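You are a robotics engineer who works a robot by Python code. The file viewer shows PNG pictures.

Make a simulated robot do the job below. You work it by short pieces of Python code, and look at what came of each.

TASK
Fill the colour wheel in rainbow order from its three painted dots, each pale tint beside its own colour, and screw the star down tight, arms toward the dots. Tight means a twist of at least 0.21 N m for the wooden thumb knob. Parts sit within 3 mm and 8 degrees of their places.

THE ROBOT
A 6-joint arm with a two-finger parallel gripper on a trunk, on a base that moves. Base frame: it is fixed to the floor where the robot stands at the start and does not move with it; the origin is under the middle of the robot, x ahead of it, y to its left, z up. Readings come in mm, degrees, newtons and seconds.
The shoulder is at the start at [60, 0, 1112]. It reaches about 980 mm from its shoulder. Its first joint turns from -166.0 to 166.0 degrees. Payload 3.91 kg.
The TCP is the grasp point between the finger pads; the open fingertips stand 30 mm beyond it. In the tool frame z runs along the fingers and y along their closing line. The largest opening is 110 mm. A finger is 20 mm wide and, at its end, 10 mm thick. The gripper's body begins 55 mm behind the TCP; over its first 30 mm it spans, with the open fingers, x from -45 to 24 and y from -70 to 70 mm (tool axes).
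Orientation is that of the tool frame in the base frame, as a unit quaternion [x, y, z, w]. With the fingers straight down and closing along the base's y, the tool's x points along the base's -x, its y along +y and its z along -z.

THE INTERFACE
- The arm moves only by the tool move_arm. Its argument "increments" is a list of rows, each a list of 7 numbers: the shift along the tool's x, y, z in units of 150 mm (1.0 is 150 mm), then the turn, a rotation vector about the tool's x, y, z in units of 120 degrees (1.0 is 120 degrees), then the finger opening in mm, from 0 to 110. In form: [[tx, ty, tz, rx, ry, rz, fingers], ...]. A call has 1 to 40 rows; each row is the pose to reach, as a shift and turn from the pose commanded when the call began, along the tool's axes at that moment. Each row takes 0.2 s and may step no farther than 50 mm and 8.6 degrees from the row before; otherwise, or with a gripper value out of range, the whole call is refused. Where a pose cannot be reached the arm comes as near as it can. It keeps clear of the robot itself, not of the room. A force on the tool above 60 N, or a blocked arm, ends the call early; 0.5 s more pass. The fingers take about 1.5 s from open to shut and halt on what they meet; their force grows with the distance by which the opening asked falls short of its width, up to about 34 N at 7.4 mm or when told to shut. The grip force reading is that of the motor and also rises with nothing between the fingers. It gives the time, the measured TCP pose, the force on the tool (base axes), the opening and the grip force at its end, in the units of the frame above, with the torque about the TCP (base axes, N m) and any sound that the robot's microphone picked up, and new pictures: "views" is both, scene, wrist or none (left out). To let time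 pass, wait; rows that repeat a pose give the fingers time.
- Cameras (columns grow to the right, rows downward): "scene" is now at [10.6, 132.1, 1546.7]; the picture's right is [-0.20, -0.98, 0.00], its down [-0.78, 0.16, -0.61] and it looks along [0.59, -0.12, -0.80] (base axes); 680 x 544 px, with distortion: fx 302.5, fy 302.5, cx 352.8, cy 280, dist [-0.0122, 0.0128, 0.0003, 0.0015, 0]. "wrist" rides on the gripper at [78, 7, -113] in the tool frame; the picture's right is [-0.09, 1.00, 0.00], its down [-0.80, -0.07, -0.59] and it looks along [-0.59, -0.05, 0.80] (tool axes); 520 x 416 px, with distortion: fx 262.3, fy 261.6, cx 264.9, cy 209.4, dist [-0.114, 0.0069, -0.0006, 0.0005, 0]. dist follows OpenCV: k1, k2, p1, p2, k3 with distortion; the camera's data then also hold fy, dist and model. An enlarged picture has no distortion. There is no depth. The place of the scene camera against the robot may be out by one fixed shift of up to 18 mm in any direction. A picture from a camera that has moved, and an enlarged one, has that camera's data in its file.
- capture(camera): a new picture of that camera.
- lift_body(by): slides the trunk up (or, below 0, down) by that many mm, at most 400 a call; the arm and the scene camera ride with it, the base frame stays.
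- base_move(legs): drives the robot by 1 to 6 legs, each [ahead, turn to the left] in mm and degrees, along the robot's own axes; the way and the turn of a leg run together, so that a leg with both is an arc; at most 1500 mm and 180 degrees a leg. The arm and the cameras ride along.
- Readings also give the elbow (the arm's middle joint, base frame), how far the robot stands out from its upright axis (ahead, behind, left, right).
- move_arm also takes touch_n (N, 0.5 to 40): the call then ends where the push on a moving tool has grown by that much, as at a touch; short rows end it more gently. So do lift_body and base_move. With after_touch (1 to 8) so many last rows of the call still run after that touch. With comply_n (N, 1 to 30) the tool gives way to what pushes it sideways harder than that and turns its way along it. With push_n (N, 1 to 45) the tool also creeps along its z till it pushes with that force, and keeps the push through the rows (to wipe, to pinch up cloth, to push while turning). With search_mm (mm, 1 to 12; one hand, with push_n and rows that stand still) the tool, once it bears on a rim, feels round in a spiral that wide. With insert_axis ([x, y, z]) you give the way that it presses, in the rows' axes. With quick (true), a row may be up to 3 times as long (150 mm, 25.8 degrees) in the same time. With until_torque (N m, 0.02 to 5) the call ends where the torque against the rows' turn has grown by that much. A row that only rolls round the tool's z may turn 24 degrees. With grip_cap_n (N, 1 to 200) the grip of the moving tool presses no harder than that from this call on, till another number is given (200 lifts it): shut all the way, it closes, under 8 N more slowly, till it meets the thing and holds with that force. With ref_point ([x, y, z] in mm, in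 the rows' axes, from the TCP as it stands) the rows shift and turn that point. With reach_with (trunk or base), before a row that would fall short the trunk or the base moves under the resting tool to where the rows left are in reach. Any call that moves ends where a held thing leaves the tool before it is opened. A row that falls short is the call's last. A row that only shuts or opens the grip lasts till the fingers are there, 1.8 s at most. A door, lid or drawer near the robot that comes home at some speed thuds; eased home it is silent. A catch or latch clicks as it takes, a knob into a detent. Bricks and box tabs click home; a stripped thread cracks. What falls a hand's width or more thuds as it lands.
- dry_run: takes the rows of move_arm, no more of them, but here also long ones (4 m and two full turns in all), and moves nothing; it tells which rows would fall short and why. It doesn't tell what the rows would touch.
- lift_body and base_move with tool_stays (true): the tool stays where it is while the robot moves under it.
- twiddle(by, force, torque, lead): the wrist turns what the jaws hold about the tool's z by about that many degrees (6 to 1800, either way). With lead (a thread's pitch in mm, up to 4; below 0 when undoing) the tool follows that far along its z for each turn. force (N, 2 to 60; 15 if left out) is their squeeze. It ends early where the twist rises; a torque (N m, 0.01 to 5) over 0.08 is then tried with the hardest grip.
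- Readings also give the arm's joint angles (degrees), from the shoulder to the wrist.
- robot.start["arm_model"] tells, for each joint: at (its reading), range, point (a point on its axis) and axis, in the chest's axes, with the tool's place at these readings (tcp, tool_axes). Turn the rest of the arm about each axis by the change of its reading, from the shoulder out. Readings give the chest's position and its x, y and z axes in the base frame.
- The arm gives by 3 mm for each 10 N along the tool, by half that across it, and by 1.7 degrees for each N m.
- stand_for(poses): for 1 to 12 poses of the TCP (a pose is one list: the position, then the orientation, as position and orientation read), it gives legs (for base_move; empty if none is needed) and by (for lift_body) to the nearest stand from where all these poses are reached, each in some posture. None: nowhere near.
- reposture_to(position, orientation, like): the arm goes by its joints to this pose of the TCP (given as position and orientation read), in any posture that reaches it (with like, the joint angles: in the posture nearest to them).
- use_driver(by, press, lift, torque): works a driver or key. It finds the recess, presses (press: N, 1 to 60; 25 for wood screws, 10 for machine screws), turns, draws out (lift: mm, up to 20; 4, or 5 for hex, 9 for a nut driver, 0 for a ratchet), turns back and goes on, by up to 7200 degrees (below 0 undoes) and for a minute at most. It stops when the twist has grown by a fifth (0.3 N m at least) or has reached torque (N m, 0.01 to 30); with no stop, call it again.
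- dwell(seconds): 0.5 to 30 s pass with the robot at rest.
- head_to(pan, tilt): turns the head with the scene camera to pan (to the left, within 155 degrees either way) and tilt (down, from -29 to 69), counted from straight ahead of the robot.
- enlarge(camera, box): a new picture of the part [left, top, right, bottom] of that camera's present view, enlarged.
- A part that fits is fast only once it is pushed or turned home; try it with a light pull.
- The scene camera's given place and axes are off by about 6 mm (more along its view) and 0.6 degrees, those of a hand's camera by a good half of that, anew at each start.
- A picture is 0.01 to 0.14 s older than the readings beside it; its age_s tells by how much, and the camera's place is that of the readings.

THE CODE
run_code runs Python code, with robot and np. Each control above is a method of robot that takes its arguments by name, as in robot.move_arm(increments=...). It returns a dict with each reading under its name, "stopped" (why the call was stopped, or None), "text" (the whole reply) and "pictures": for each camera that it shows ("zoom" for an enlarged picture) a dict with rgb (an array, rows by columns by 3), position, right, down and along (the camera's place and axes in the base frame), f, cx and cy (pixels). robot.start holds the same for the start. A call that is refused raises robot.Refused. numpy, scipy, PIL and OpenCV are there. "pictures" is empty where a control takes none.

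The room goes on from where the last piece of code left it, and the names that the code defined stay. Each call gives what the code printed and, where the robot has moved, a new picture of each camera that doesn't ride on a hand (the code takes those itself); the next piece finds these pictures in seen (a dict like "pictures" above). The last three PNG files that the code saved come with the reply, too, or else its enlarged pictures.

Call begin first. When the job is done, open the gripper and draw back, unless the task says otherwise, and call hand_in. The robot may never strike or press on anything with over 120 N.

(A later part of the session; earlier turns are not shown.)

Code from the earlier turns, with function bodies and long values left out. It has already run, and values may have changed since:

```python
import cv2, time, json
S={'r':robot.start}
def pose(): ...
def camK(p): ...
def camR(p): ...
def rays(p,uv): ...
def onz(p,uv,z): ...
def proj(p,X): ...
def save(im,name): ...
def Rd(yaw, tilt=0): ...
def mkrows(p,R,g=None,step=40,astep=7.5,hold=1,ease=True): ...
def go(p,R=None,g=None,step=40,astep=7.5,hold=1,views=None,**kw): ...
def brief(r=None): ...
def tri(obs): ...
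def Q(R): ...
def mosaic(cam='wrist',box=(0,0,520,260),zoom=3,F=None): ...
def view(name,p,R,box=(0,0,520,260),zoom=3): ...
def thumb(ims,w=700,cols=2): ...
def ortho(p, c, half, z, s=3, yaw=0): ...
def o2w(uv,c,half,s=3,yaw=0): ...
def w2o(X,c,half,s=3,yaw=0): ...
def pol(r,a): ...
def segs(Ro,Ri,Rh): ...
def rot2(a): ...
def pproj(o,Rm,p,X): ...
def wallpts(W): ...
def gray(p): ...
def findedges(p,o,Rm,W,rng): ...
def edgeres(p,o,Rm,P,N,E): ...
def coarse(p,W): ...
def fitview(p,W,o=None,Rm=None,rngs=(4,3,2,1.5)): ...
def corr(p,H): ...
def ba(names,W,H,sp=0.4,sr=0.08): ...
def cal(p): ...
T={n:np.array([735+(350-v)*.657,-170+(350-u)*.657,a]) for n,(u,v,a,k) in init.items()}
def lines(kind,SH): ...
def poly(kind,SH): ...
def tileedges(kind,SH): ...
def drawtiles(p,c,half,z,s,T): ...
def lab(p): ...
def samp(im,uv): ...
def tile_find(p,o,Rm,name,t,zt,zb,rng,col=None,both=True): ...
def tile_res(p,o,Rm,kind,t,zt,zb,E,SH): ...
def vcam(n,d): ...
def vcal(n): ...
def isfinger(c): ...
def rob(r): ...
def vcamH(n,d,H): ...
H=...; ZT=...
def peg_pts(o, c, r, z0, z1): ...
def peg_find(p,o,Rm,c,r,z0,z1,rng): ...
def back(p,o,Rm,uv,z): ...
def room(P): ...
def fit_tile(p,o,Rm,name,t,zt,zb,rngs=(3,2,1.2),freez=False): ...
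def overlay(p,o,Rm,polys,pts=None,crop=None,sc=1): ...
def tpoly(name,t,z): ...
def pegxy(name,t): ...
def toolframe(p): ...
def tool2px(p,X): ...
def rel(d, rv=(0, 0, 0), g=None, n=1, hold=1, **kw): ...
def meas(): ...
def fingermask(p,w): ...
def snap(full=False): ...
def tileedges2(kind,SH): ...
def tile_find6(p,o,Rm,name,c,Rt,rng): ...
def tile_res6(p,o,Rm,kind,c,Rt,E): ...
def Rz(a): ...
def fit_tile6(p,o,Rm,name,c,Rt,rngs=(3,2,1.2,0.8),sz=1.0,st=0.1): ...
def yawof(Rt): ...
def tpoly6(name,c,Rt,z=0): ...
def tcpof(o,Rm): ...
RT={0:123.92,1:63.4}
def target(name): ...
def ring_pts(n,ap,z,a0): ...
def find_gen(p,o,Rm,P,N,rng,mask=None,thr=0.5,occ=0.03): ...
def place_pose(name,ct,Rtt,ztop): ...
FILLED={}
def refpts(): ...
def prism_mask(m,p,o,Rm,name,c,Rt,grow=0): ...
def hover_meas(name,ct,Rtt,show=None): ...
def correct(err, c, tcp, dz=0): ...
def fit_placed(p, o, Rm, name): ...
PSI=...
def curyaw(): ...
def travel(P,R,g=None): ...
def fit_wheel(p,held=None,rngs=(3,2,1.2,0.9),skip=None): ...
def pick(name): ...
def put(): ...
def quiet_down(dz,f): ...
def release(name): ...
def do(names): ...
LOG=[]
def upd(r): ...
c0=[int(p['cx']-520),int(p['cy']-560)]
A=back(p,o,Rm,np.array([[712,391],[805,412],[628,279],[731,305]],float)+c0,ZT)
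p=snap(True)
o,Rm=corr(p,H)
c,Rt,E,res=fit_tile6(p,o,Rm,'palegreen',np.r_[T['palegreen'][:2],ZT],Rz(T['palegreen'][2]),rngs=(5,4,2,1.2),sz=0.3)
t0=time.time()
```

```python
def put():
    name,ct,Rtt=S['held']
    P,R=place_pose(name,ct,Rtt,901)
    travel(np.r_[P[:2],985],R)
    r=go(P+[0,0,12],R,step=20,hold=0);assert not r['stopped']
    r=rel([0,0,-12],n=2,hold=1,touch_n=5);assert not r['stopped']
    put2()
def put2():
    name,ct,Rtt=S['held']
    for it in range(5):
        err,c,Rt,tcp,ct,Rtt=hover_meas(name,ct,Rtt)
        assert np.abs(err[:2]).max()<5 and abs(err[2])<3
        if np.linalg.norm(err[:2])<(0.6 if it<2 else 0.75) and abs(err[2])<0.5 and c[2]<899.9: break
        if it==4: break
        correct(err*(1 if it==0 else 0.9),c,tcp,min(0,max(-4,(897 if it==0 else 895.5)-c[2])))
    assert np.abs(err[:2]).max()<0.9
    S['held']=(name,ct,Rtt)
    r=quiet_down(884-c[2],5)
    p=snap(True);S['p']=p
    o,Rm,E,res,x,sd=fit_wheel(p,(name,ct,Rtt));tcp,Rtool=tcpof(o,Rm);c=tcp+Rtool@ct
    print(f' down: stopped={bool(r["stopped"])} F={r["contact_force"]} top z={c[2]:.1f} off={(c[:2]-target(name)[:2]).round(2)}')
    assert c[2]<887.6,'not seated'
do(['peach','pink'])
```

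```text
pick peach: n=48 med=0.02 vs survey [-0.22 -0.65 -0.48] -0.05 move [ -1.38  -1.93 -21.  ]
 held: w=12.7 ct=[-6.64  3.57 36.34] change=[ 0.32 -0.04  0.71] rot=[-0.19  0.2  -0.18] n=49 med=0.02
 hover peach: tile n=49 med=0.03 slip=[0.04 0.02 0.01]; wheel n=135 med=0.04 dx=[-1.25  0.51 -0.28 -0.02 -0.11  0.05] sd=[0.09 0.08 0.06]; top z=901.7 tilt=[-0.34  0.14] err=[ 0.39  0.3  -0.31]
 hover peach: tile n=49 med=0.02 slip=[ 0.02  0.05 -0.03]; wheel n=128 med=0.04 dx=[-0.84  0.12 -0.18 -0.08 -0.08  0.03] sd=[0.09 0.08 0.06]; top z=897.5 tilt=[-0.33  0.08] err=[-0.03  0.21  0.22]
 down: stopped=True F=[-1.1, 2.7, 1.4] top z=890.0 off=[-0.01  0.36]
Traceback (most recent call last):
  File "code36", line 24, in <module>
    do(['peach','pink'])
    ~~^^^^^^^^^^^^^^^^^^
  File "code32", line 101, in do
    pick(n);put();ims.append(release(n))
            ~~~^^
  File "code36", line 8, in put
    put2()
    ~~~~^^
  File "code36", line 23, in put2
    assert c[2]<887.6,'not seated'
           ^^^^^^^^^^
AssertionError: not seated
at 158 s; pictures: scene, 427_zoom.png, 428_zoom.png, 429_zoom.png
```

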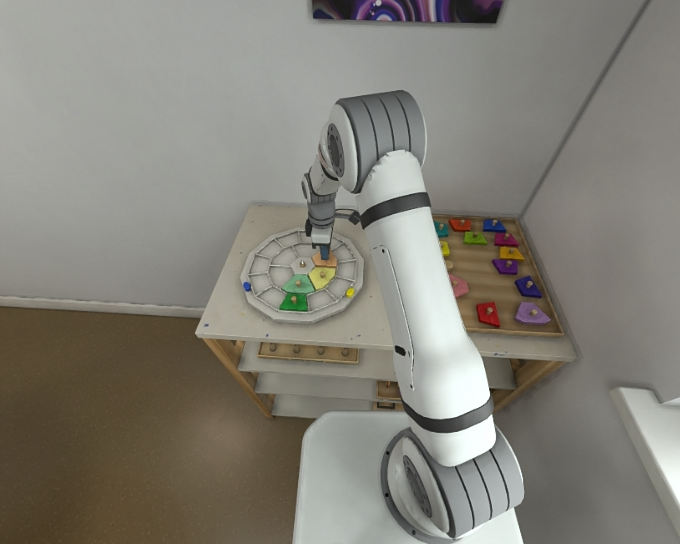

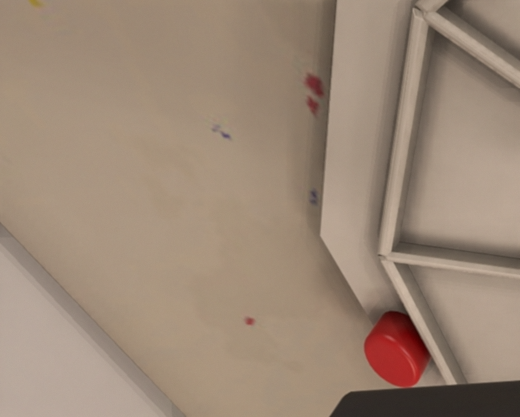

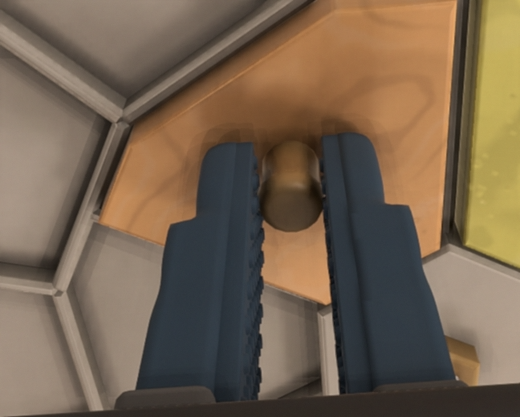

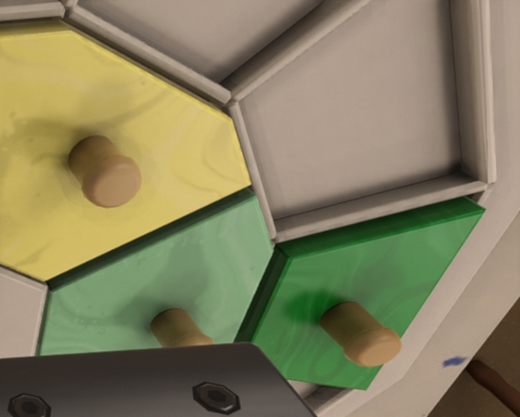

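```python
def seat(name,ct,Rtt,z):
    for k in range(4):
        r=quiet_down(884-z,5 if k==0 else 6)
        p=snap(True);S['p']=p
        o,Rm,E,res,x,sd=fit_wheel(p,(name,ct,Rtt));tcp,Rtool=tcpof(o,Rm);c=tcp+Rtool@ct;z=c[2]
        F=np.array(r.get('mean force',r['contact_force']))
        print(f' down: stopped={bool(r["stopped"])} F={F} T={r["ft_torque"]} top z={c[2]:.1f} off={(c[:2]-target(name)[:2]).round(2)}')
        if z<887.5: return
        assert z<892.5,'on a rim'
        F=np.array(upd(robot.dwell(seconds=0.5))['contact_force'])
        d=F[:2]*0.25;n=np.linalg.norm(d)
        if n>0.8:d*=0.8/n
        rel(np.r_[d,0],hold=0)
    assert False,'not seated'
def put2():
    name,ct,Rtt=S['held']
    for it in range(5):
        err,c,Rt,tcp,ct,Rtt=hover_meas(name,ct,Rtt)
        assert np.abs(err[:2]).max()<5 and abs(err[2])<3
        if np.linalg.norm(err[:2])<(0.6 if it<2 else 0.75) and abs(err[2])<0.5 and c[2]<899.9: break
        if it==4: break
        correct(err*(1 if it==0 else 0.9),c,tcp,min(0,max(-4,(897 if it==0 else 895.5)-c[2])))
    assert np.abs(err[:2]).max()<0.9
    S['held']=(name,ct,Rtt)
    seat(name,ct,Rtt,c[2])
r=upd(robot.dwell(seconds=0.5));print(r['text'])
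rel([-0.25,0.6,0],hold=0)
seat(*S['held'],890)
save(release('peach'),'b.png')
```

```text
t: 158.3
position: [758.5, 212.0, 926.6]
orientation: [-0.691, 0.723, 0.0, 0.002]
contact_force: [0.6, 2.8, 0.7]
mean force: [0.41, 2.18, 0.39]
ft_torque: [0.09, -0.02, 0.04]
grip_width: 12.7
gripper_force: 19.6
joint angles: [-21.0, 44.1, 0.0, 92.4, 0.2, 43.3, -66.5]
elbow: [495.1, 111.4, 1371.5]
trunk travel left (down, up): [-537.0, 73.0]
robot x, y, heading: [146.4, -0.1, 0.1]
stands out: [666.0, 260.0, 263.0, 263.0]
chest position: [147.9, 0.1, 1111.5]
chest axes: [[1.0, -0.0001, -0.0002], [0.0001, 1.0, -0.0003], [0.0002, 0.0003, 1.0]]
head pan, tilt: [0.0, 52.0]
 down: stopped=True F=[-0.2  0.   1.2] T=[0.03, -0.03, 0.04] top z=889.1 off=[0.52 0.53]
 down: stopped=True F=[-0.6 -0.5 -0.2] T=[-0.03, 0.0, -0.01] top z=888.4 off=[0.6  0.62]
 down: stopped=False F=[-0.73 -0.16  4.21] T=[-0.02, 0.0, 0.06] top z=886.4 off=[-0.29  0.68]
 placed peach: off=[-0.31  1.15 -0.34] n=27 med=0.02 wheel n=148 dx=[-0.55 -0.89  0.94 -0.05 -0.1  -0.01]
at 166 s; pictures: scene, b.png
```

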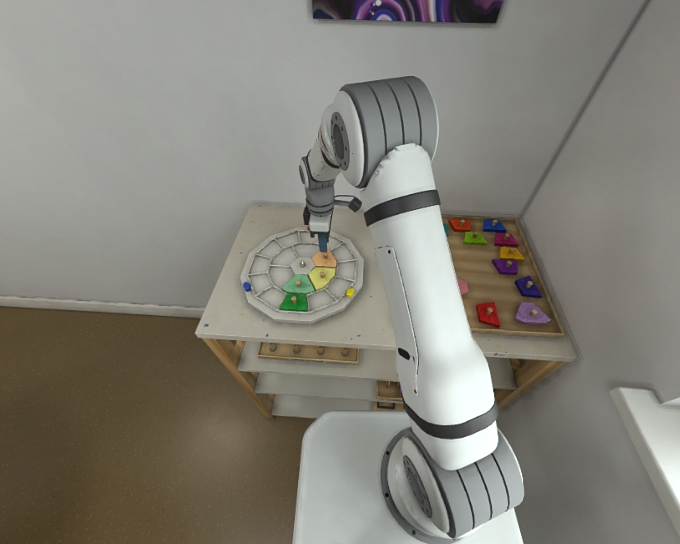

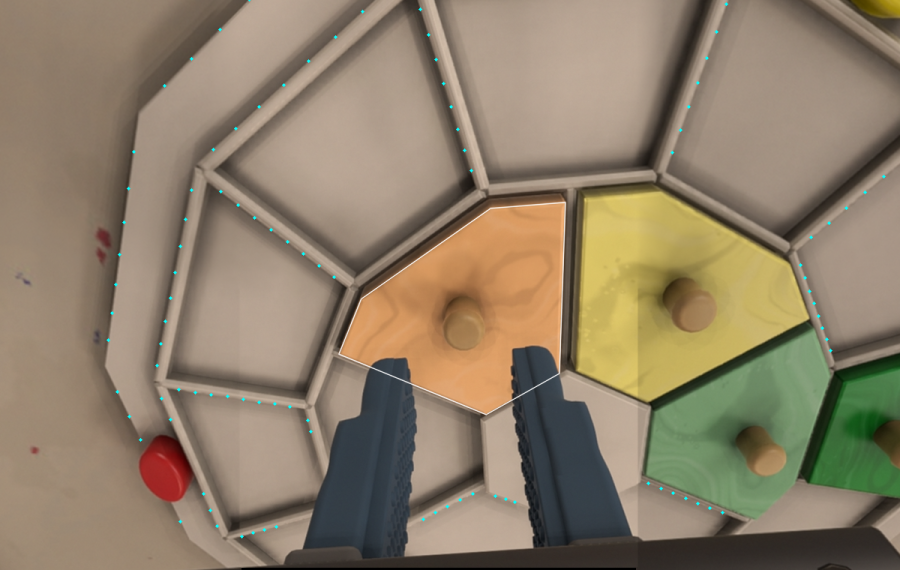

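```python
RT[1]=63.1
do(['pink','lavender','paleblue'])
```

```text
pick pink: n=49 med=0.02 vs survey [-0.36  0.86 -0.47] 0.06 move [ -0.1    0.86 -18.79]
 held: w=12.6 ct=[ 4.32 -6.89 35.4 ] change=[ 0.12 -0.12 -0.21] rot=[-0.27 -0.29 -0.02] n=45 med=0.02
 hover pink: tile n=45 med=0.03 slip=[ 0.02 -0.04 -0.01]; wheel n=115 med=0.08 dx=[-1.51 -0.42  0.53  0.06  0.01  0.08] sd=[0.09 0.08 0.09]; top z=902.0 tilt=[ 0.17 -0.23] err=[-0.23 -0.88  0.15]
 hover pink: tile n=45 med=0.02 slip=[-0.03 -0.   -0.  ]; wheel n=108 med=0.11 dx=[ 0.41  0.6   0.27  0.04 -0.06 -0.05] sd=[0.09 0.09 0.09]; top z=898.8 tilt=[ 0.25 -0.42] err=[-0.49  0.14  0.13]
 down: stopped=True F=[-1.18 -1.09  4.81] T=[0.01, -0.03, 0.04] top z=886.7 off=[0.82 0.31]
 placed pink: off=[ 0.99  0.07 -0.22] n=38 med=0.06 wheel n=140 dx=[-0.42  1.01 -0.25  0.13 -0.03  0.01]
pick lavender: n=48 med=0.02 vs survey [0.48 0.08 0.1 ] 0.32 move [  1.41  -0.49 -17.88]
 held: w=12.4 ct=[-8.6  -2.02 36.92] change=[-0.83 -0.19  1.32] rot=[0.16 0.2  0.14] n=46 med=0.03
 hover lavender: tile n=46 med=0.01 slip=[-0.1   0.07 -0.03]; wheel n=158 med=0.07 dx=[ 1.03  0.44  0.09  0.06 -0.01  0.  ] sd=[0.07 0.08 0.06]; top z=901.6 tilt=[-0.02  0.24] err=[0.29 0.72 0.08]
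 hover lavender: tile n=46 med=0.01 slip=[ 0.02  0.   -0.01]; wheel n=153 med=0.07 dx=[ 0.35  0.27 -0.67  0.03 -0.06 -0.09] sd=[0.07 0.08 0.06]; top z=898.0 tilt=[-0.01  0.24] err=[-0.14 -0.46  0.08]
 down: stopped=True F=[-0.2  0.2  1. ] T=[-0.02, 0.01, 0.03] top z=886.7 off=[-0.09  0.62]
 placed lavender: off=[-0.32  0.5   0.08] n=26 med=0.02 wheel n=157 dx=[ 1.14 -0.37  0.22 -0.03 -0.03 -0.05]
pick paleblue: n=49 med=0.01 vs survey [-0.13  0.77  0.7 ] 0.11 move [  0.58   0.75 -19.24]
 held: w=12.6 ct=[-6.45  5.1  37.02] change=[-0.48 -0.08  1.4 ] rot=[-0.29  0.18 -0.06] n=49 med=0.03
 hover paleblue: tile n=49 med=0.03 slip=[-0.   -0.03 -0.01]; wheel n=141 med=0.05 dx=[ 0.71  0.07  1.3   0.09  0.06 -0.03] sd=[0.08 0.08 0.07]; top z=900.5 tilt=[0.23 0.13] err=[-0.03  1.41  0.19]
 hover paleblue: tile n=49 med=0.02 slip=[ 0.01 -0.01 -0.02]; wheel n=126 med=0.04 dx=[ 0.85 -0.07  0.53  0.14 -0.   -0.03] sd=[0.08 0.08 0.07]; top z=897.2 tilt=[0.25 0.23] err=[-0.17 -0.93  0.16]
 hover paleblue: tile n=49 med=0.02 slip=[-0.   -0.   -0.01]; wheel n=133 med=0.05 dx=[ 1.63 -0.31 -0.01  0.11  0.03  0.02] sd=[0.08 0.08 0.07]; top z=896.1 tilt=[0.23 0.23] err=[-0.27  0.14 -0.36]
 down: stopped=True F=[-1.13 -0.3   4.6 ] T=[0.04, 0.04, 0.01] top z=887.0 off=[0.56 0.23]
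 placed paleblue: off=[0.51 0.16 0.03] n=34 med=0.04 wheel n=145 dx=[ 2.73 -0.13 -0.27  0.14 -0.09 -0.  ]
at 231 s; pictures: scene, a.png
```

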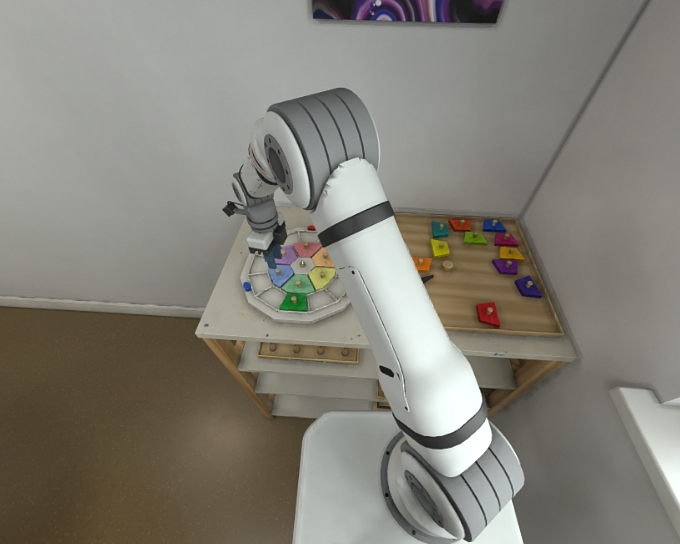

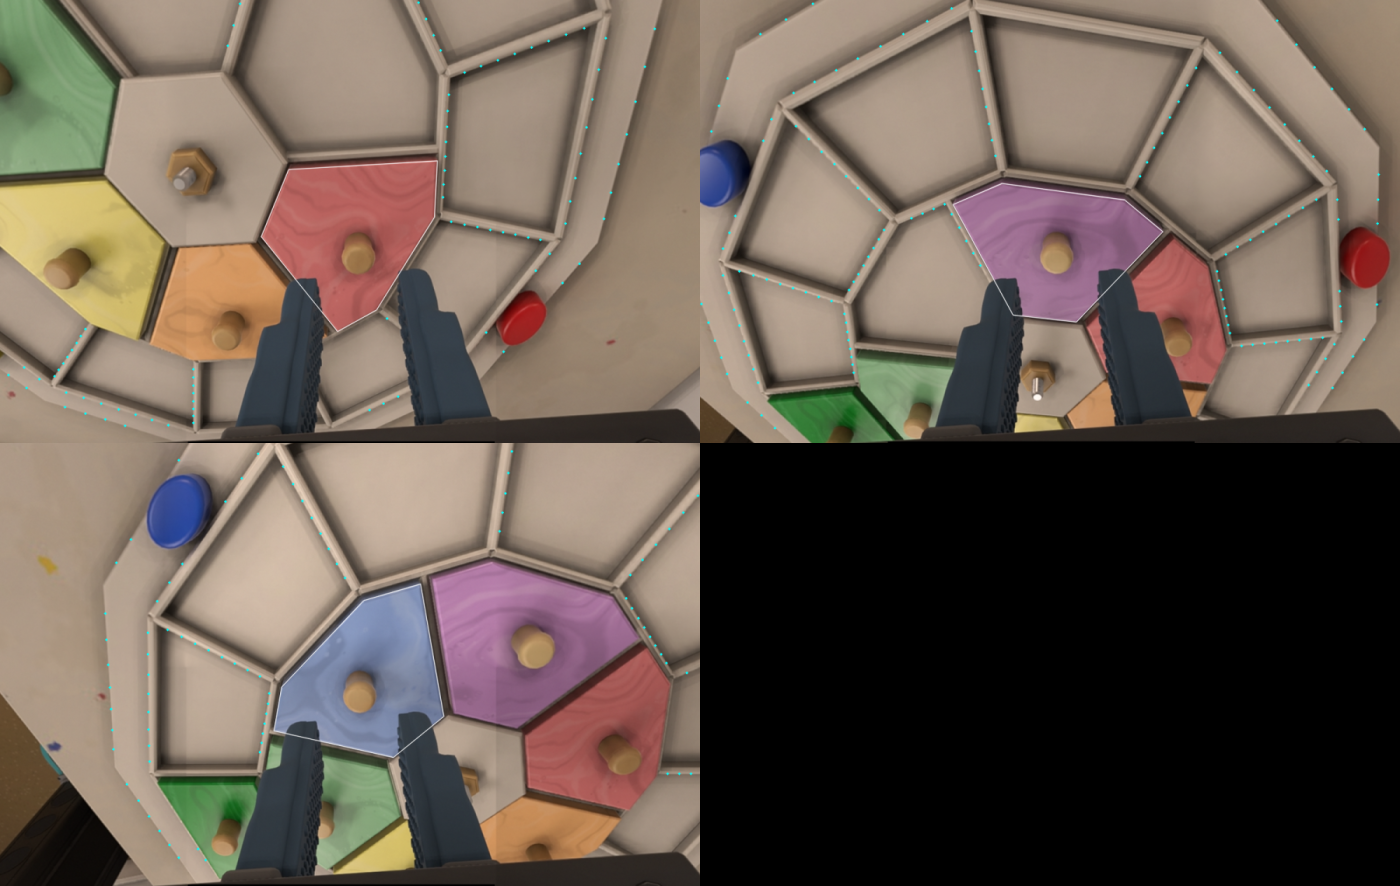

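```python
do(['red','orange','yellow'])
```

```text
pick red: n=49 med=0.02 vs survey [ 0.12 -0.84 -1.61] 0.04 move [ -1.91   0.24 -19.17]
 held: w=12.5 ct=[-0.99 -0.12 35.5 ] change=[-1.   -0.03 -0.1 ] rot=[ 0.09  0.21 -0.  ] n=40 med=0.01
 hover red: tile n=40 med=0.02 slip=[ 0.09  0.04 -0.13]; wheel n=49 med=0.08 dx=[-0.87  0.69 -0.27  0.01 -0.09 -0.04] sd=[0.11 0.15 0.14]; top z=900.9 tilt=[-0.05 -0.1 ] err=[ 1.23  4.44 -0.1 ]
 hover red: tile n=40 med=0.01 slip=[ 0.09 -0.02 -0.09]; wheel n=50 med=0.10 dx=[-1.52  0.5   0.77 -0.08 -0.07  0.25] sd=[0.13 0.15 0.17]; top z=896.5 tilt=[-0.07  0.23] err=[-0.45 -0.99  0.05]
 hover red: tile n=40 med=0.01 slip=[ 0.02 -0.01 -0.06]; wheel n=44 med=0.11 dx=[-0.91 -0.18 -0.46 -0.04 -0.11 -0.05] sd=[0.13 0.19 0.16]; top z=896.3 tilt=[-0.13  0.04] err=[0.08 0.88 0.23]
 hover red: tile n=40 med=0.02 slip=[-0.01 -0.01 -0.03]; wheel n=42 med=0.10 dx=[-0.84 -0.05  0.45 -0.02 -0.08 -0.  ] sd=[0.13 0.21 0.16]; top z=894.8 tilt=[-0.17  0.05] err=[-0.17 -0.19  0.21]
 down: stopped=False F=[-0.3  -0.02  1.33] T=[-0.02, 0.0, 0.01] top z=886.7 off=[ 0.16 -0.15]
 placed red: off=[ 0.02 -0.   -0.1 ] n=27 med=0.03 wheel n=90 dx=[-0.98 -0.39 -0.04  0.05 -0.1   0.07]
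pick orange: n=44 med=0.02 vs survey [ 0.43 -0.01  0.29] -0.10 move [ -0.63   1.23 -20.78]
 held: w=12.3 ct=[ 0.24 -0.22 36.13] change=[ 0.37 -0.17  0.53] rot=[ 0.1   0.51 -0.28] n=42 med=0.02
 hover orange: tile n=42 med=0.02 slip=[ 0.02 -0.01 -0.04]; wheel n=89 med=0.04 dx=[-1.03  1.68  0.52 -0.03  0.08 -0.01] sd=[0.12 0.1  0.09]; top z=901.0 tilt=[-0.23  0.08] err=[ 1.99 -1.54 -0.02]
 hover orange: tile n=42 med=0.02 slip=[ 0.   -0.02 -0.05]; wheel n=89 med=0.04 dx=[-1.09  2.25  0.73 -0.05  0.06  0.  ] sd=[0.12 0.1  0.09]; top z=896.7 tilt=[-0.22  0.02] err=[ 0.08 -0.15  0.01]
 down: stopped=False F=[0.79 0.1  3.69] T=[0.0, 0.05, 0.0] top z=887.0 off=[ 0.06 -0.63]
 placed orange: off=[ 0.14 -0.99  0.2 ] n=20 med=0.01 wheel n=109 dx=[-1.19  1.17  1.17  0.03 -0.01 -0.03]
pick yellow: n=49 med=0.01 vs survey [-0.84 -0.8   0.81] -0.03 move [ -0.11   0.39 -20.35]
 held: w=12.1 ct=[-0.18 -0.2  34.78] change=[-0.26 -0.35 -0.82] rot=[-0.12 -0.09 -0.01] n=46 med=0.01
 hover yellow: tile n=46 med=0.02 slip=[0.04 0.09 0.07]; wheel n=61 med=0.07 dx=[ 0.53  0.12 -0.66 -0.03 -0.06 -0.12] sd=[0.15 0.13 0.18]; top z=900.2 tilt=[-0.04  0.05] err=[-0.97  1.09  0.4 ]
 hover yellow: tile n=46 med=0.02 slip=[-0.01 -0.01 -0.01]; wheel n=69 med=0.08 dx=[ 0.53 -0.13  0.94 -0.01 -0.09 -0.07] sd=[0.1  0.11 0.19]; top z=896.8 tilt=[-0.09  0.08] err=[-0.22 -0.1  -0.16]
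 down: stopped=True F=[0.2 0.3 1.7] T=[0.01, 0.0, -0.01] top z=887.0 off=[ 0.14 -0.45]
 placed yellow: off=[0.21 0.03 0.29] n=32 med=0.06 wheel n=69 dx=[ 0.62  2.03  0.55 -0.   -0.05  0.  ]
at 293 s; pictures: scene, a.png
```

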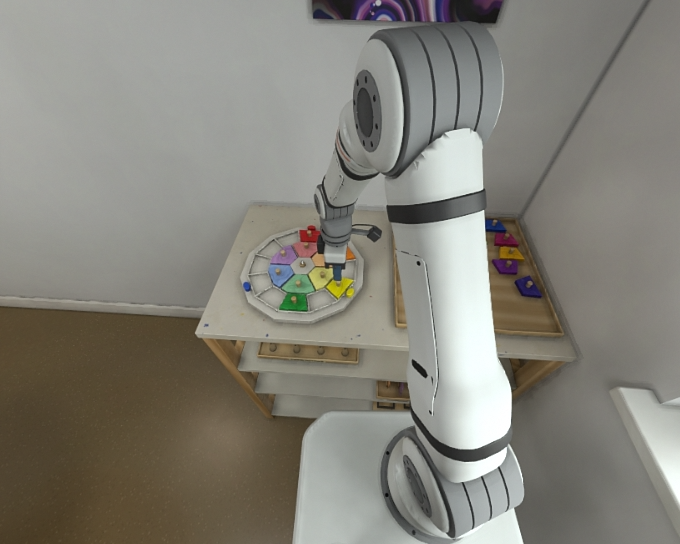

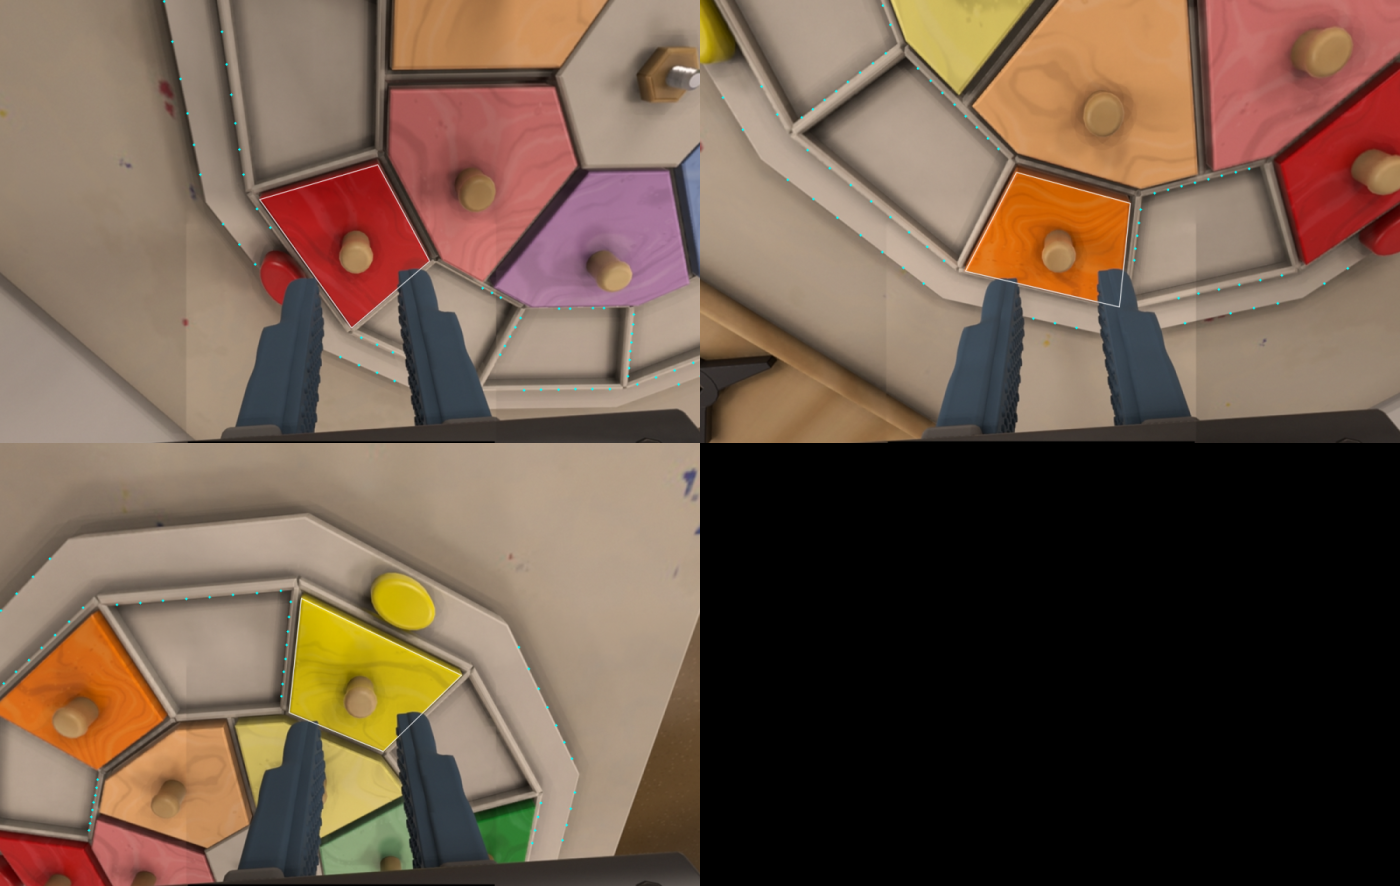

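```python
def put():
    name,ct,Rtt=S['held']
    P,R=place_pose(name,ct,Rtt,910)
    travel(np.r_[P[:2],985],R)
    r=go(P+[0,0,10],R,step=20,hold=0);assert not r['stopped']
    r=rel([0,0,-10],n=2,hold=1);assert not r['stopped']
    err,c,Rt,tcp,ct,Rtt=hover_meas(name,ct,Rtt)
    assert np.abs(err[:2]).max()<7 and abs(err[2])<3
    correct(err,c,tcp,-3)
    r=rel([0,0,899.5-c[2]+3],n=2,hold=1,touch_n=5);assert not r['stopped']
    put2()
do(['yellowgreen','teal','purple','amber'])
```

```text
pick yellowgreen: n=47 med=0.02 vs survey [ 0.66  0.98 -0.19] 0.05 move [ -1.04   0.8  -18.33]
 held: w=12.1 ct=[ 0.39 -0.24 36.48] change=[ 0.36 -0.38  0.88] rot=[ 0.14  0.34 -0.04] n=44 med=0.02
 hover yellowgreen: tile n=44 med=0.01 slip=[-0.05  0.04  0.03]; wheel n=42 med=0.06 dx=[ 0.71  0.65 -0.75 -0.04 -0.01  0.01] sd=[0.15 0.24 0.13]; top z=911.6 tilt=[0.2  0.19] err=[-0.87 -0.   -0.11]
 hover yellowgreen: tile n=44 med=0.01 slip=[-0.    0.01  0.02]; wheel n=38 med=0.06 dx=[0.23 1.4  0.5  0.01 0.03 0.06] sd=[0.16 0.24 0.16]; top z=899.7 tilt=[0.25 0.28] err=[-0.33  0.61 -0.01]
 hover yellowgreen: tile n=44 med=0.01 slip=[-0.02  0.02  0.01]; wheel n=36 med=0.05 dx=[-0.85  1.69  0.13  0.    0.05  0.05] sd=[0.16 0.24 0.17]; top z=896.5 tilt=[0.1  0.26] err=[-0.9  -0.61 -0.06]
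 hover yellowgreen: tile n=44 med=0.01 slip=[ 0.04  0.04 -0.08]; wheel n=28 med=0.07 dx=[ 0.91  0.34  0.26 -0.   -0.01 -0.02] sd=[0.17 0.24 0.16]; top z=895.6 tilt=[0.15 0.22] err=[ 0.74  0.73 -0.03]
 hover yellowgreen: tile n=44 med=0.01 slip=[-0.03 -0.03  0.06]; wheel n=28 med=0.08 dx=[-0.66  1.75  0.3   0.03  0.01  0.05] sd=[0.17 0.24 0.17]; top z=895.3 tilt=[0.08 0.24] err=[ 0.47 -0.27 -0.01]
 down: stopped=False F=[ 1.08 -0.33  3.36] T=[0.04, -0.01, 0.02] top z=886.4 off=[-0.87 -0.24]
 placed yellowgreen: off=[-0.17  0.28 -0.1 ] n=34 med=0.12 wheel n=45 dx=[ 0.08  0.64 -0.38  0.02 -0.04 -0.03]
pick teal: n=42 med=0.02 vs survey [ 0.97 -0.02  0.93] -0.13 move [  1.12   1.91 -18.38]
 held: w=12.0 ct=[ 0.42 -0.17 35.81] change=[ 0.34 -0.12  0.21] rot=[ 0.04  0.33 -0.15] n=36 med=0.01
 hover teal: tile n=36 med=0.04 slip=[ 0.08 -0.01  0.05]; wheel n=28 med=0.07 dx=[ 0.38 -0.97  0.34 -0.06  0.12 -0.  ] sd=[0.12 0.14 0.19]; top z=908.9 tilt=[ 0.06 -0.37] err=[-0.59  0.67 -0.28]
 hover teal: tile n=36 med=0.02 slip=[ 0.18 -0.04 -0.06]; wheel n=29 med=0.08 dx=[ 1.25 -0.54  0.2  -0.01  0.18 -0.07] sd=[0.11 0.14 0.2 ]; top z=900.0 tilt=[ 0.05 -0.21] err=[-0.03  0.15  0.19]
 hover teal: tile n=36 med=0.01 slip=[ 0.    0.03 -0.02]; wheel n=32 med=0.07 dx=[ 0.28 -0.77  0.52 -0.04  0.17  0.08] sd=[0.11 0.13 0.19]; top z=897.7 tilt=[ 0.01 -0.33] err=[-0.29  0.06  0.17]
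 down: stopped=True F=[-0.1 -0.4  0.7] T=[-0.01, -0.05, -0.03] top z=886.9 off=[-0.58  0.08]
 placed teal: off=[-0.49  0.25 -0.15] n=36 med=0.06 wheel n=42 dx=[ 0.38 -1.13 -0.84  0.05 -0.   -0.05]
pick purple: n=40 med=0.04 vs survey [1.07 0.08 0.59] 0.14 move [ -0.2    1.61 -18.21]
 held: w=11.8 ct=[ 0.45 -0.16 34.91] change=[ 0.56 -0.15 -0.69] rot=[-0.06  0.44  0.15] n=44 med=0.03
 hover purple: tile n=44 med=0.04 slip=[ 0.03  0.1  -0.07]; wheel n=108 med=0.09 dx=[ 0.05 -1.32  0.04  0.02 -0.03 -0.08] sd=[0.1  0.11 0.09]; top z=908.8 tilt=[-0.08 -0.1 ] err=[-0.61  1.36  0.32]
 hover purple: tile n=44 med=0.05 slip=[ 0.08  0.09 -0.08]; wheel n=111 med=0.08 dx=[-0.39 -2.24  0.4   0.   -0.03  0.07] sd=[0.09 0.09 0.09]; top z=900.0 tilt=[-0.12 -0.14] err=[-0.49 -0.5  -0.23]
 hover purple: tile n=44 med=0.04 slip=[-0.03 -0.03 -0.06]; wheel n=107 med=0.09 dx=[-0.79 -0.65  1.71  0.07  0.01 -0.01] sd=[0.09 0.09 0.08]; top z=896.5 tilt=[-0.06 -0.06] err=[ 0.22  0.22 -0.33]
 down: stopped=True F=[-0.4 -0.6  1.5] T=[0.01, -0.01, 0.02] top z=887.3 off=[-0.17  0.  ]
 placed purple: off=[-0.09  0.15  0.51] n=37 med=0.09 wheel n=116 dx=[-1.04 -2.39  0.69 -0.02 -0.1   0.11]
pick amber: n=46 med=0.01 vs survey [ 0.72 -1.37 -1.15] 0.15 move [  1.04   1.62 -19.39]
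 held: w=12.5 ct=[-0.15 -0.07 35.24] change=[-0.15 -0.02 -0.36] rot=[-0.08 -0.03 -0.03] n=44 med=0.01
 hover amber: tile n=44 med=0.02 slip=[ 0.08 -0.03 -0.15]; wheel n=42 med=0.09 dx=[-1.34  0.01 -0.57 -0.04  0.01  0.07] sd=[0.24 0.12 0.14]; top z=909.2 tilt=[-0.22  0.17] err=[-0.15 -0.19 -0.32]
 hover amber: tile n=44 med=0.02 slip=[ 0.13 -0.02 -0.19]; wheel n=37 med=0.08 dx=[ 0.73  1.23  0.43 -0.02 -0.01 -0.02] sd=[0.25 0.12 0.14]; top z=899.2 tilt=[-0.2   0.13] err=[-0.42 -0.06  0.25]
 down: stopped=True F=[-0.3  0.2  2. ] T=[0.01, 0.05, 0.0] top z=886.6 off=[ 0.45 -0.9 ]
 placed amber: off=[ 0.37 -0.5   0.03] n=31 med=0.09 wheel n=34 dx=[-0.21  0.26  0.47  0.02  0.06  0.03]
at 385 s; pictures: scene, a.png
```

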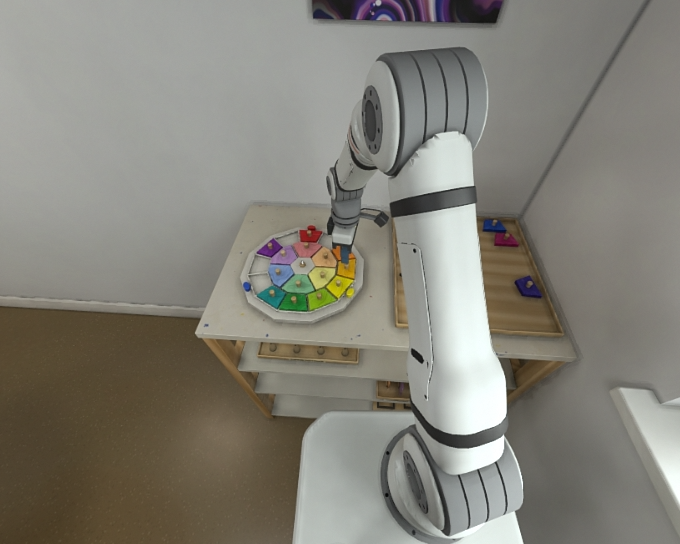

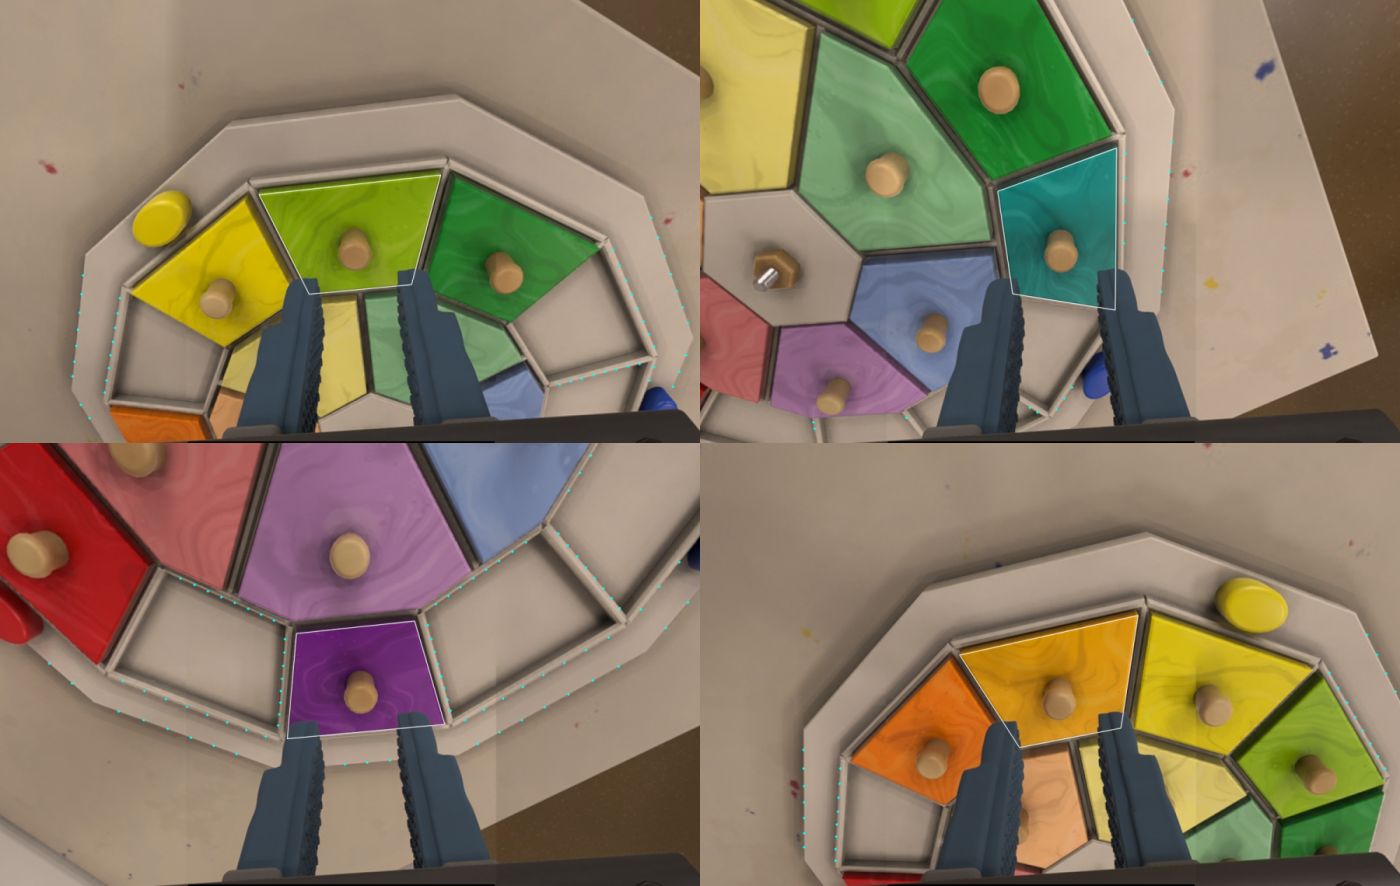

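```python
rel([0,0,985-pose()[0][2]],hold=0,n=2)
for n in ('redorange','blue','magenta','indigo'):
    for z in (985,908):
        print(n,z,robot.dry_run(increments=mkrows(np.r_[T[n][:2],z],Rd(PSI[n])))['text'] if abs(curyaw()-PSI[n])<179 else 'skip')
```

```text
redorange 985 every row is in reach
redorange 908 every row is in reach
blue 985 would fall short: row 15, 16, 17 (row 15: the arm is stretched; short by 17.0 mm and 2.0 degrees; no clear posture reaches the last pose from here; it does with the base 100.0 mm ahead and 0.0 to the left; it does with the tool turned by [-2.0, -30.0, 0.0] degrees about the base axes; with reach_with the robot looks for a place from which the rows are in reach)
blue 908 would fall short: row 15, 16, 17 (row 15: the arm is stretched; short by 11.0 mm and 2.0 degrees; no clear posture reaches the last pose from here; it does with the base 100.0 mm ahead and 0.0 to the left; it does with the tool turned by [-2.0, -30.0, 0.0] degrees about the base axes; with reach_with the robot looks for a place from which the rows are in reach)
magenta 985 every row is in reach
magenta 908 every row is in reach
indigo 985 every row is in reach
indigo 908 every row is in reach
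at 385 s; pictures: scene
```

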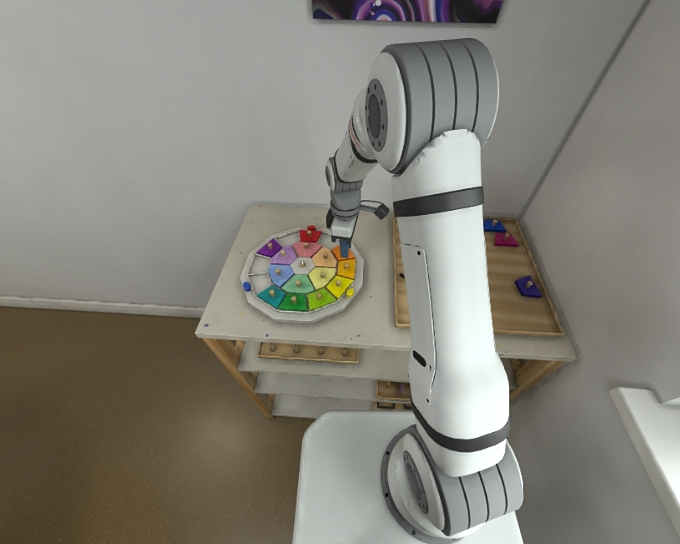

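```python
travel([600,0,1080],Rd(0))
r=go([480,-120,1130],Rd(0,22),hold=2);brief()
p=snap(True);pc=cal(p);print(pc['position'])
save(cv2.resize(p['rgb'],None,fx=.6,fy=.6,interpolation=cv2.INTER_AREA),'a.png')
```

```text
t 390.4 pos [ 480.2 -122.7 1131.3] rpy [ 0.41 22.15  0.31] F [0.1, 0.4, -0.4] T [-0.01, -0.03, 0.01] w 26.6 gf 0.1 J [19.4, 1.7, 0.0, 124.9, -7.2, 74.5, -16.4] stop None
[ 445.7335 -119.1761 1261.5118]
at 390 s; pictures: scene, a.png
```

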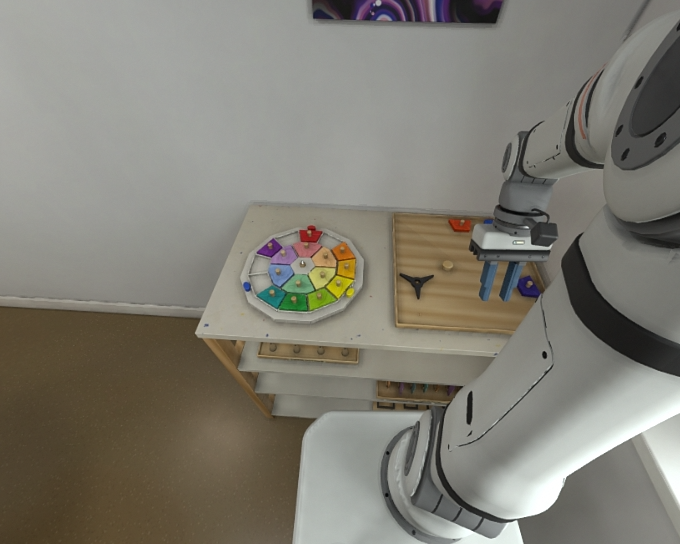

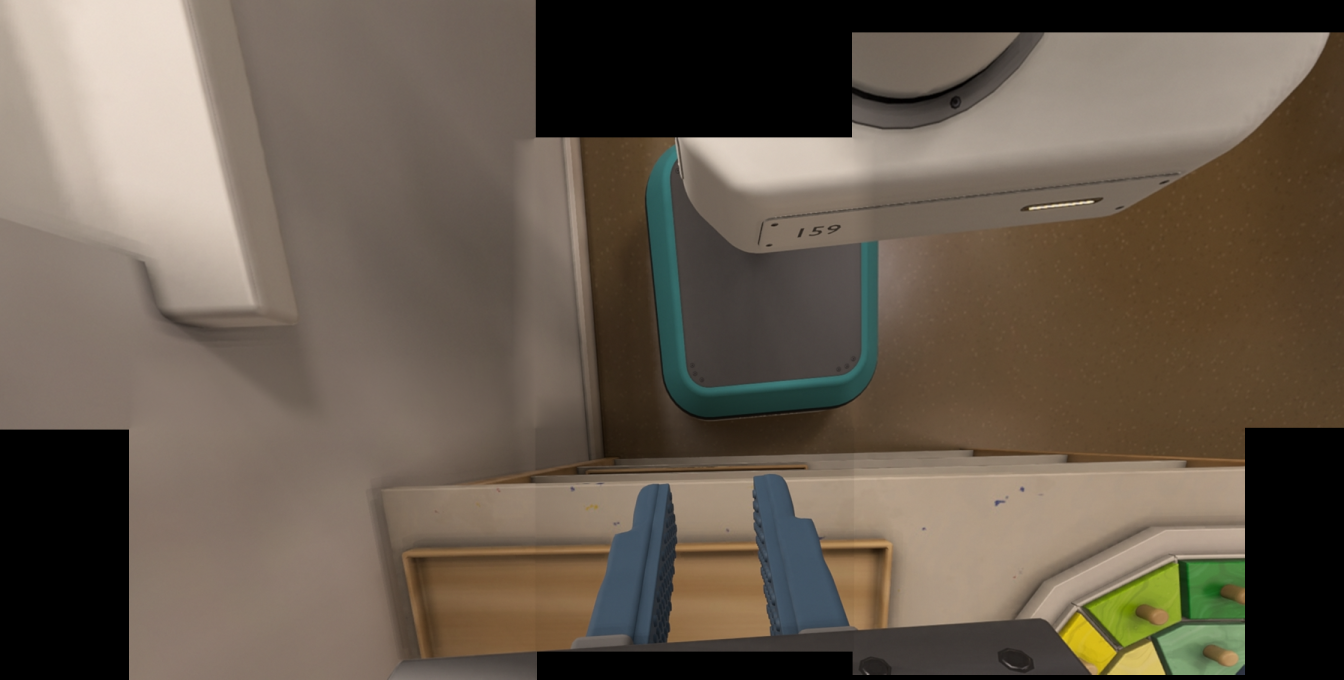

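```python
for z in (50,200,300): print('base',z,onz(pc,np.array([[710,419],[830,408],[647,200]])/.6,z).round(0).tolist())
print('low shelf',onz(pc,np.array([[620,458],[710,456],[830,453]])/.6,80).round(0).tolist())
print('top',onz(pc,np.array([[385,490],[600,483],[830,476]])/.6,858).round(0).tolist())
for z in (850,900): print('sill',onz(pc,np.array([[255,305],[185,5]])/.6,z).round(0).tolist())
print('wall',onz(pc,np.array([[600,440],[582,150]])/.6,0).round(0).tolist())
```

```text
base 50 [[402.0, -138.0, 50.0], [403.0, 155.0, 50.0], [-77.0, -237.0, 50.0]]
base 200 [[407.0, -135.0, 200.0], [408.0, 121.0, 200.0], [-12.0, -223.0, 200.0]]
base 300 [[411.0, -134.0, 300.0], [411.0, 99.0, 300.0], [31.0, -213.0, 300.0]]
low shelf [[475.0, -366.0, 80.0], [490.0, -144.0, 80.0], [508.0, 146.0, 80.0]]
top [[465.0, -412.0, 858.0], [475.0, -223.0, 858.0], [486.0, -29.0, 858.0]]
sill [[309.0, -486.0, 850.0], [116.0, -473.0, 850.0]]
sill [[326.0, -442.0, 900.0], [156.0, -430.0, 900.0]]
wall [[427.0, -429.0, 0.0], [-211.0, -378.0, 0.0]]
at 390 s; pictures: none, as the robot has not moved
```

```python
go([620,-100,1050],Rd(0))
r=upd(robot.base_move(legs=[[40,0]]));print(r['stopped'],r['robot x, y, heading'],r['chest position'])
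for n in ('redorange','blue','magenta','indigo'):
    for z in (985,908):
        print(n,z,robot.dry_run(increments=mkrows(np.r_[T[n][:2],z],Rd(PSI[n])))['text'])
go([800,-220,1060],Rd(-3.6,3),g=110,hold=4)
p=snap(True);o,Rm=corr(p,H)
for n in ('redorange','blue','magenta'):
    c,Rt,E,res=fit_tile6(p,o,Rm,n,np.r_[T[n][:2],ZT],Rz(T[n][2]),rngs=(5,4,2,1.2),sz=0.3);print(n,(c[:2]-T[n][:2]).round(1),len(E))
save(drawtiles(cal(p),(800,-200),(170,220),ZT,2,{k:v for k,v in T.items() if k not in FILLED}),'a.png')
```

```text
None [187.7, -1.4, 0.3] [187.7, 1.3, 1112.9]
redorange 985 every row is in reach
redorange 908 every row is in reach
blue 985 every row is in reach
blue 908 every row is in reach
magenta 985 every row is in reach
magenta 908 every row is in reach
indigo 985 every row is in reach
indigo 908 every row is in reach
redorange [1.7 1.7] 66
blue [1.5 1.6] 51
magenta [1.2 1.8] 47
at 396 s; pictures: scene, a.png
```

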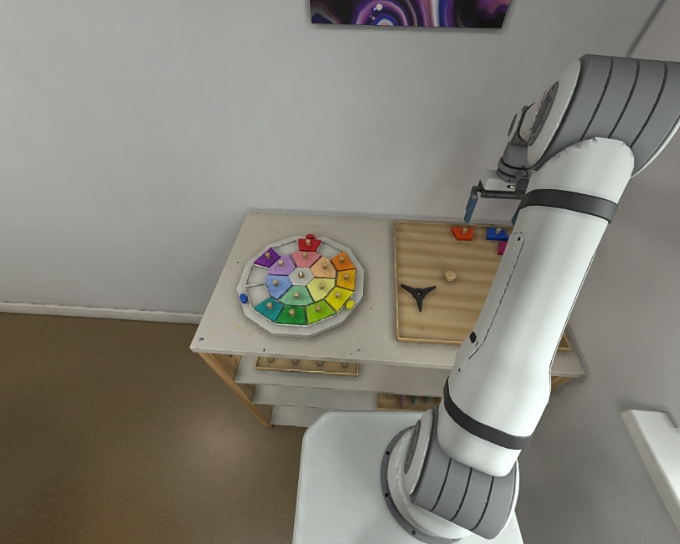

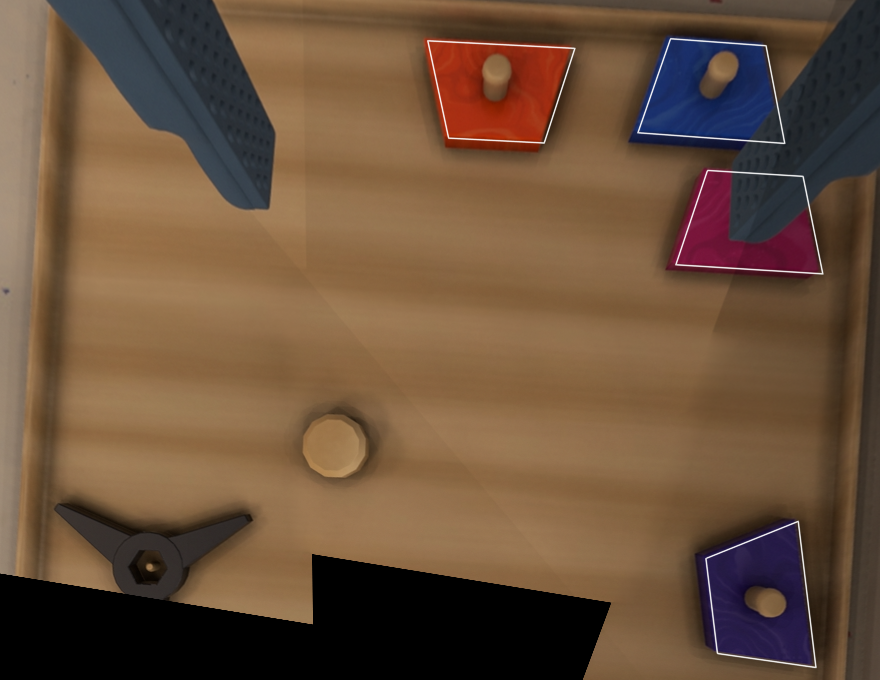

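```python
do(['redorange','magenta'])
```

```text
pick redorange: n=43 med=0.09 vs survey [0.26 0.45 0.65] 0.37 move [  2.13   1.1  -19.41]
 held: w=12.4 ct=[-0.81 -0.13 35.94] change=[-0.72 -0.18  0.34] rot=[0.06 0.61 0.29] n=44 med=0.03
 hover redorange: tile n=44 med=0.06 slip=[ 0.02 -0.01 -0.15]; wheel n=56 med=0.07 dx=[-0.94  0.83  0.64 -0.01 -0.01  0.07] sd=[0.16 0.16 0.1 ]; top z=908.8 tilt=[0.08 0.35] err=[ 0.95 -0.27  0.26]
 hover redorange: tile n=44 med=0.05 slip=[ 0.05  0.   -0.16]; wheel n=55 med=0.05 dx=[-1.27  1.87 -0.08  0.02  0.03  0.12] sd=[0.16 0.15 0.1 ]; top z=899.6 tilt=[0.07 0.41] err=[ 1.48 -0.42  0.25]
 hover redorange: tile n=44 med=0.04 slip=[-0.03  0.   -0.06]; wheel n=55 med=0.06 dx=[ 0.18  1.91  0.66 -0.01  0.01  0.07] sd=[0.15 0.15 0.1 ]; top z=897.0 tilt=[0.25 0.24] err=[-1.25 -0.44 -0.28]
 hover redorange: tile n=44 med=0.05 slip=[ 0.02  0.01 -0.13]; wheel n=56 med=0.09 dx=[-0.91  1.73  0.81 -0.    0.09  0.08] sd=[0.15 0.15 0.1 ]; top z=895.7 tilt=[0.29 0.23] err=[-0.34  0.69 -0.3 ]
 hover redorange: tile n=44 med=0.04 slip=[ 0.03 -0.01 -0.05]; wheel n=48 med=0.08 dx=[-0.87  1.11  0.67 -0.01  0.01  0.14] sd=[0.17 0.15 0.1 ]; top z=895.5 tilt=[-0.11  0.28] err=[ 0.48 -0.7   0.25]
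 hover redorange: tile n=44 med=0.04 slip=[ 0.01  0.01 -0.05]; wheel n=48 med=0.08 dx=[-0.92  1.13  0.79 -0.01  0.01  0.13] sd=[0.17 0.15 0.1 ]; top z=895.1 tilt=[0.04 0.23] err=[ 0.34 -0.59  0.3 ]
 down: stopped=True F=[-0.6  0.2  2. ] T=[-0.01, 0.0, 0.01] top z=887.6 off=[ 0.93 -0.65]
 down: stopped=True F=[-0.8 -0.5  1.2] T=[0.02, -0.03, -0.01] top z=887.6 off=[ 0.99 -0.71]
 down: stopped=True F=[-0.4  1.1  1.5] T=[0.01, -0.04, -0.01] top z=887.6 off=[ 1.07 -0.63]
 down: stopped=True F=[-1.2 -0.3  1.1] T=[-0.02, 0.0, -0.02] top z=887.6 off=[ 1.12 -0.56]
Traceback (most recent call last):
  File "code32", line 101, in do
    pick(n);put();ims.append(release(n))
            ~~~^^
  File "code40", line 12, in put
    put2()
    ~~~~^^
  File "code37", line 26, in put2
    seat(name,ct,Rtt,c[2])
    ~~~~^^^^^^^^^^^^^^^^^^
  File "code37", line 15, in seat
    assert False,'not seated'
           ^^^^^
AssertionError: not seated
at 424 s; pictures: scene, 1117_zoom.png, 1118_zoom.png, 1119_zoom.png
```

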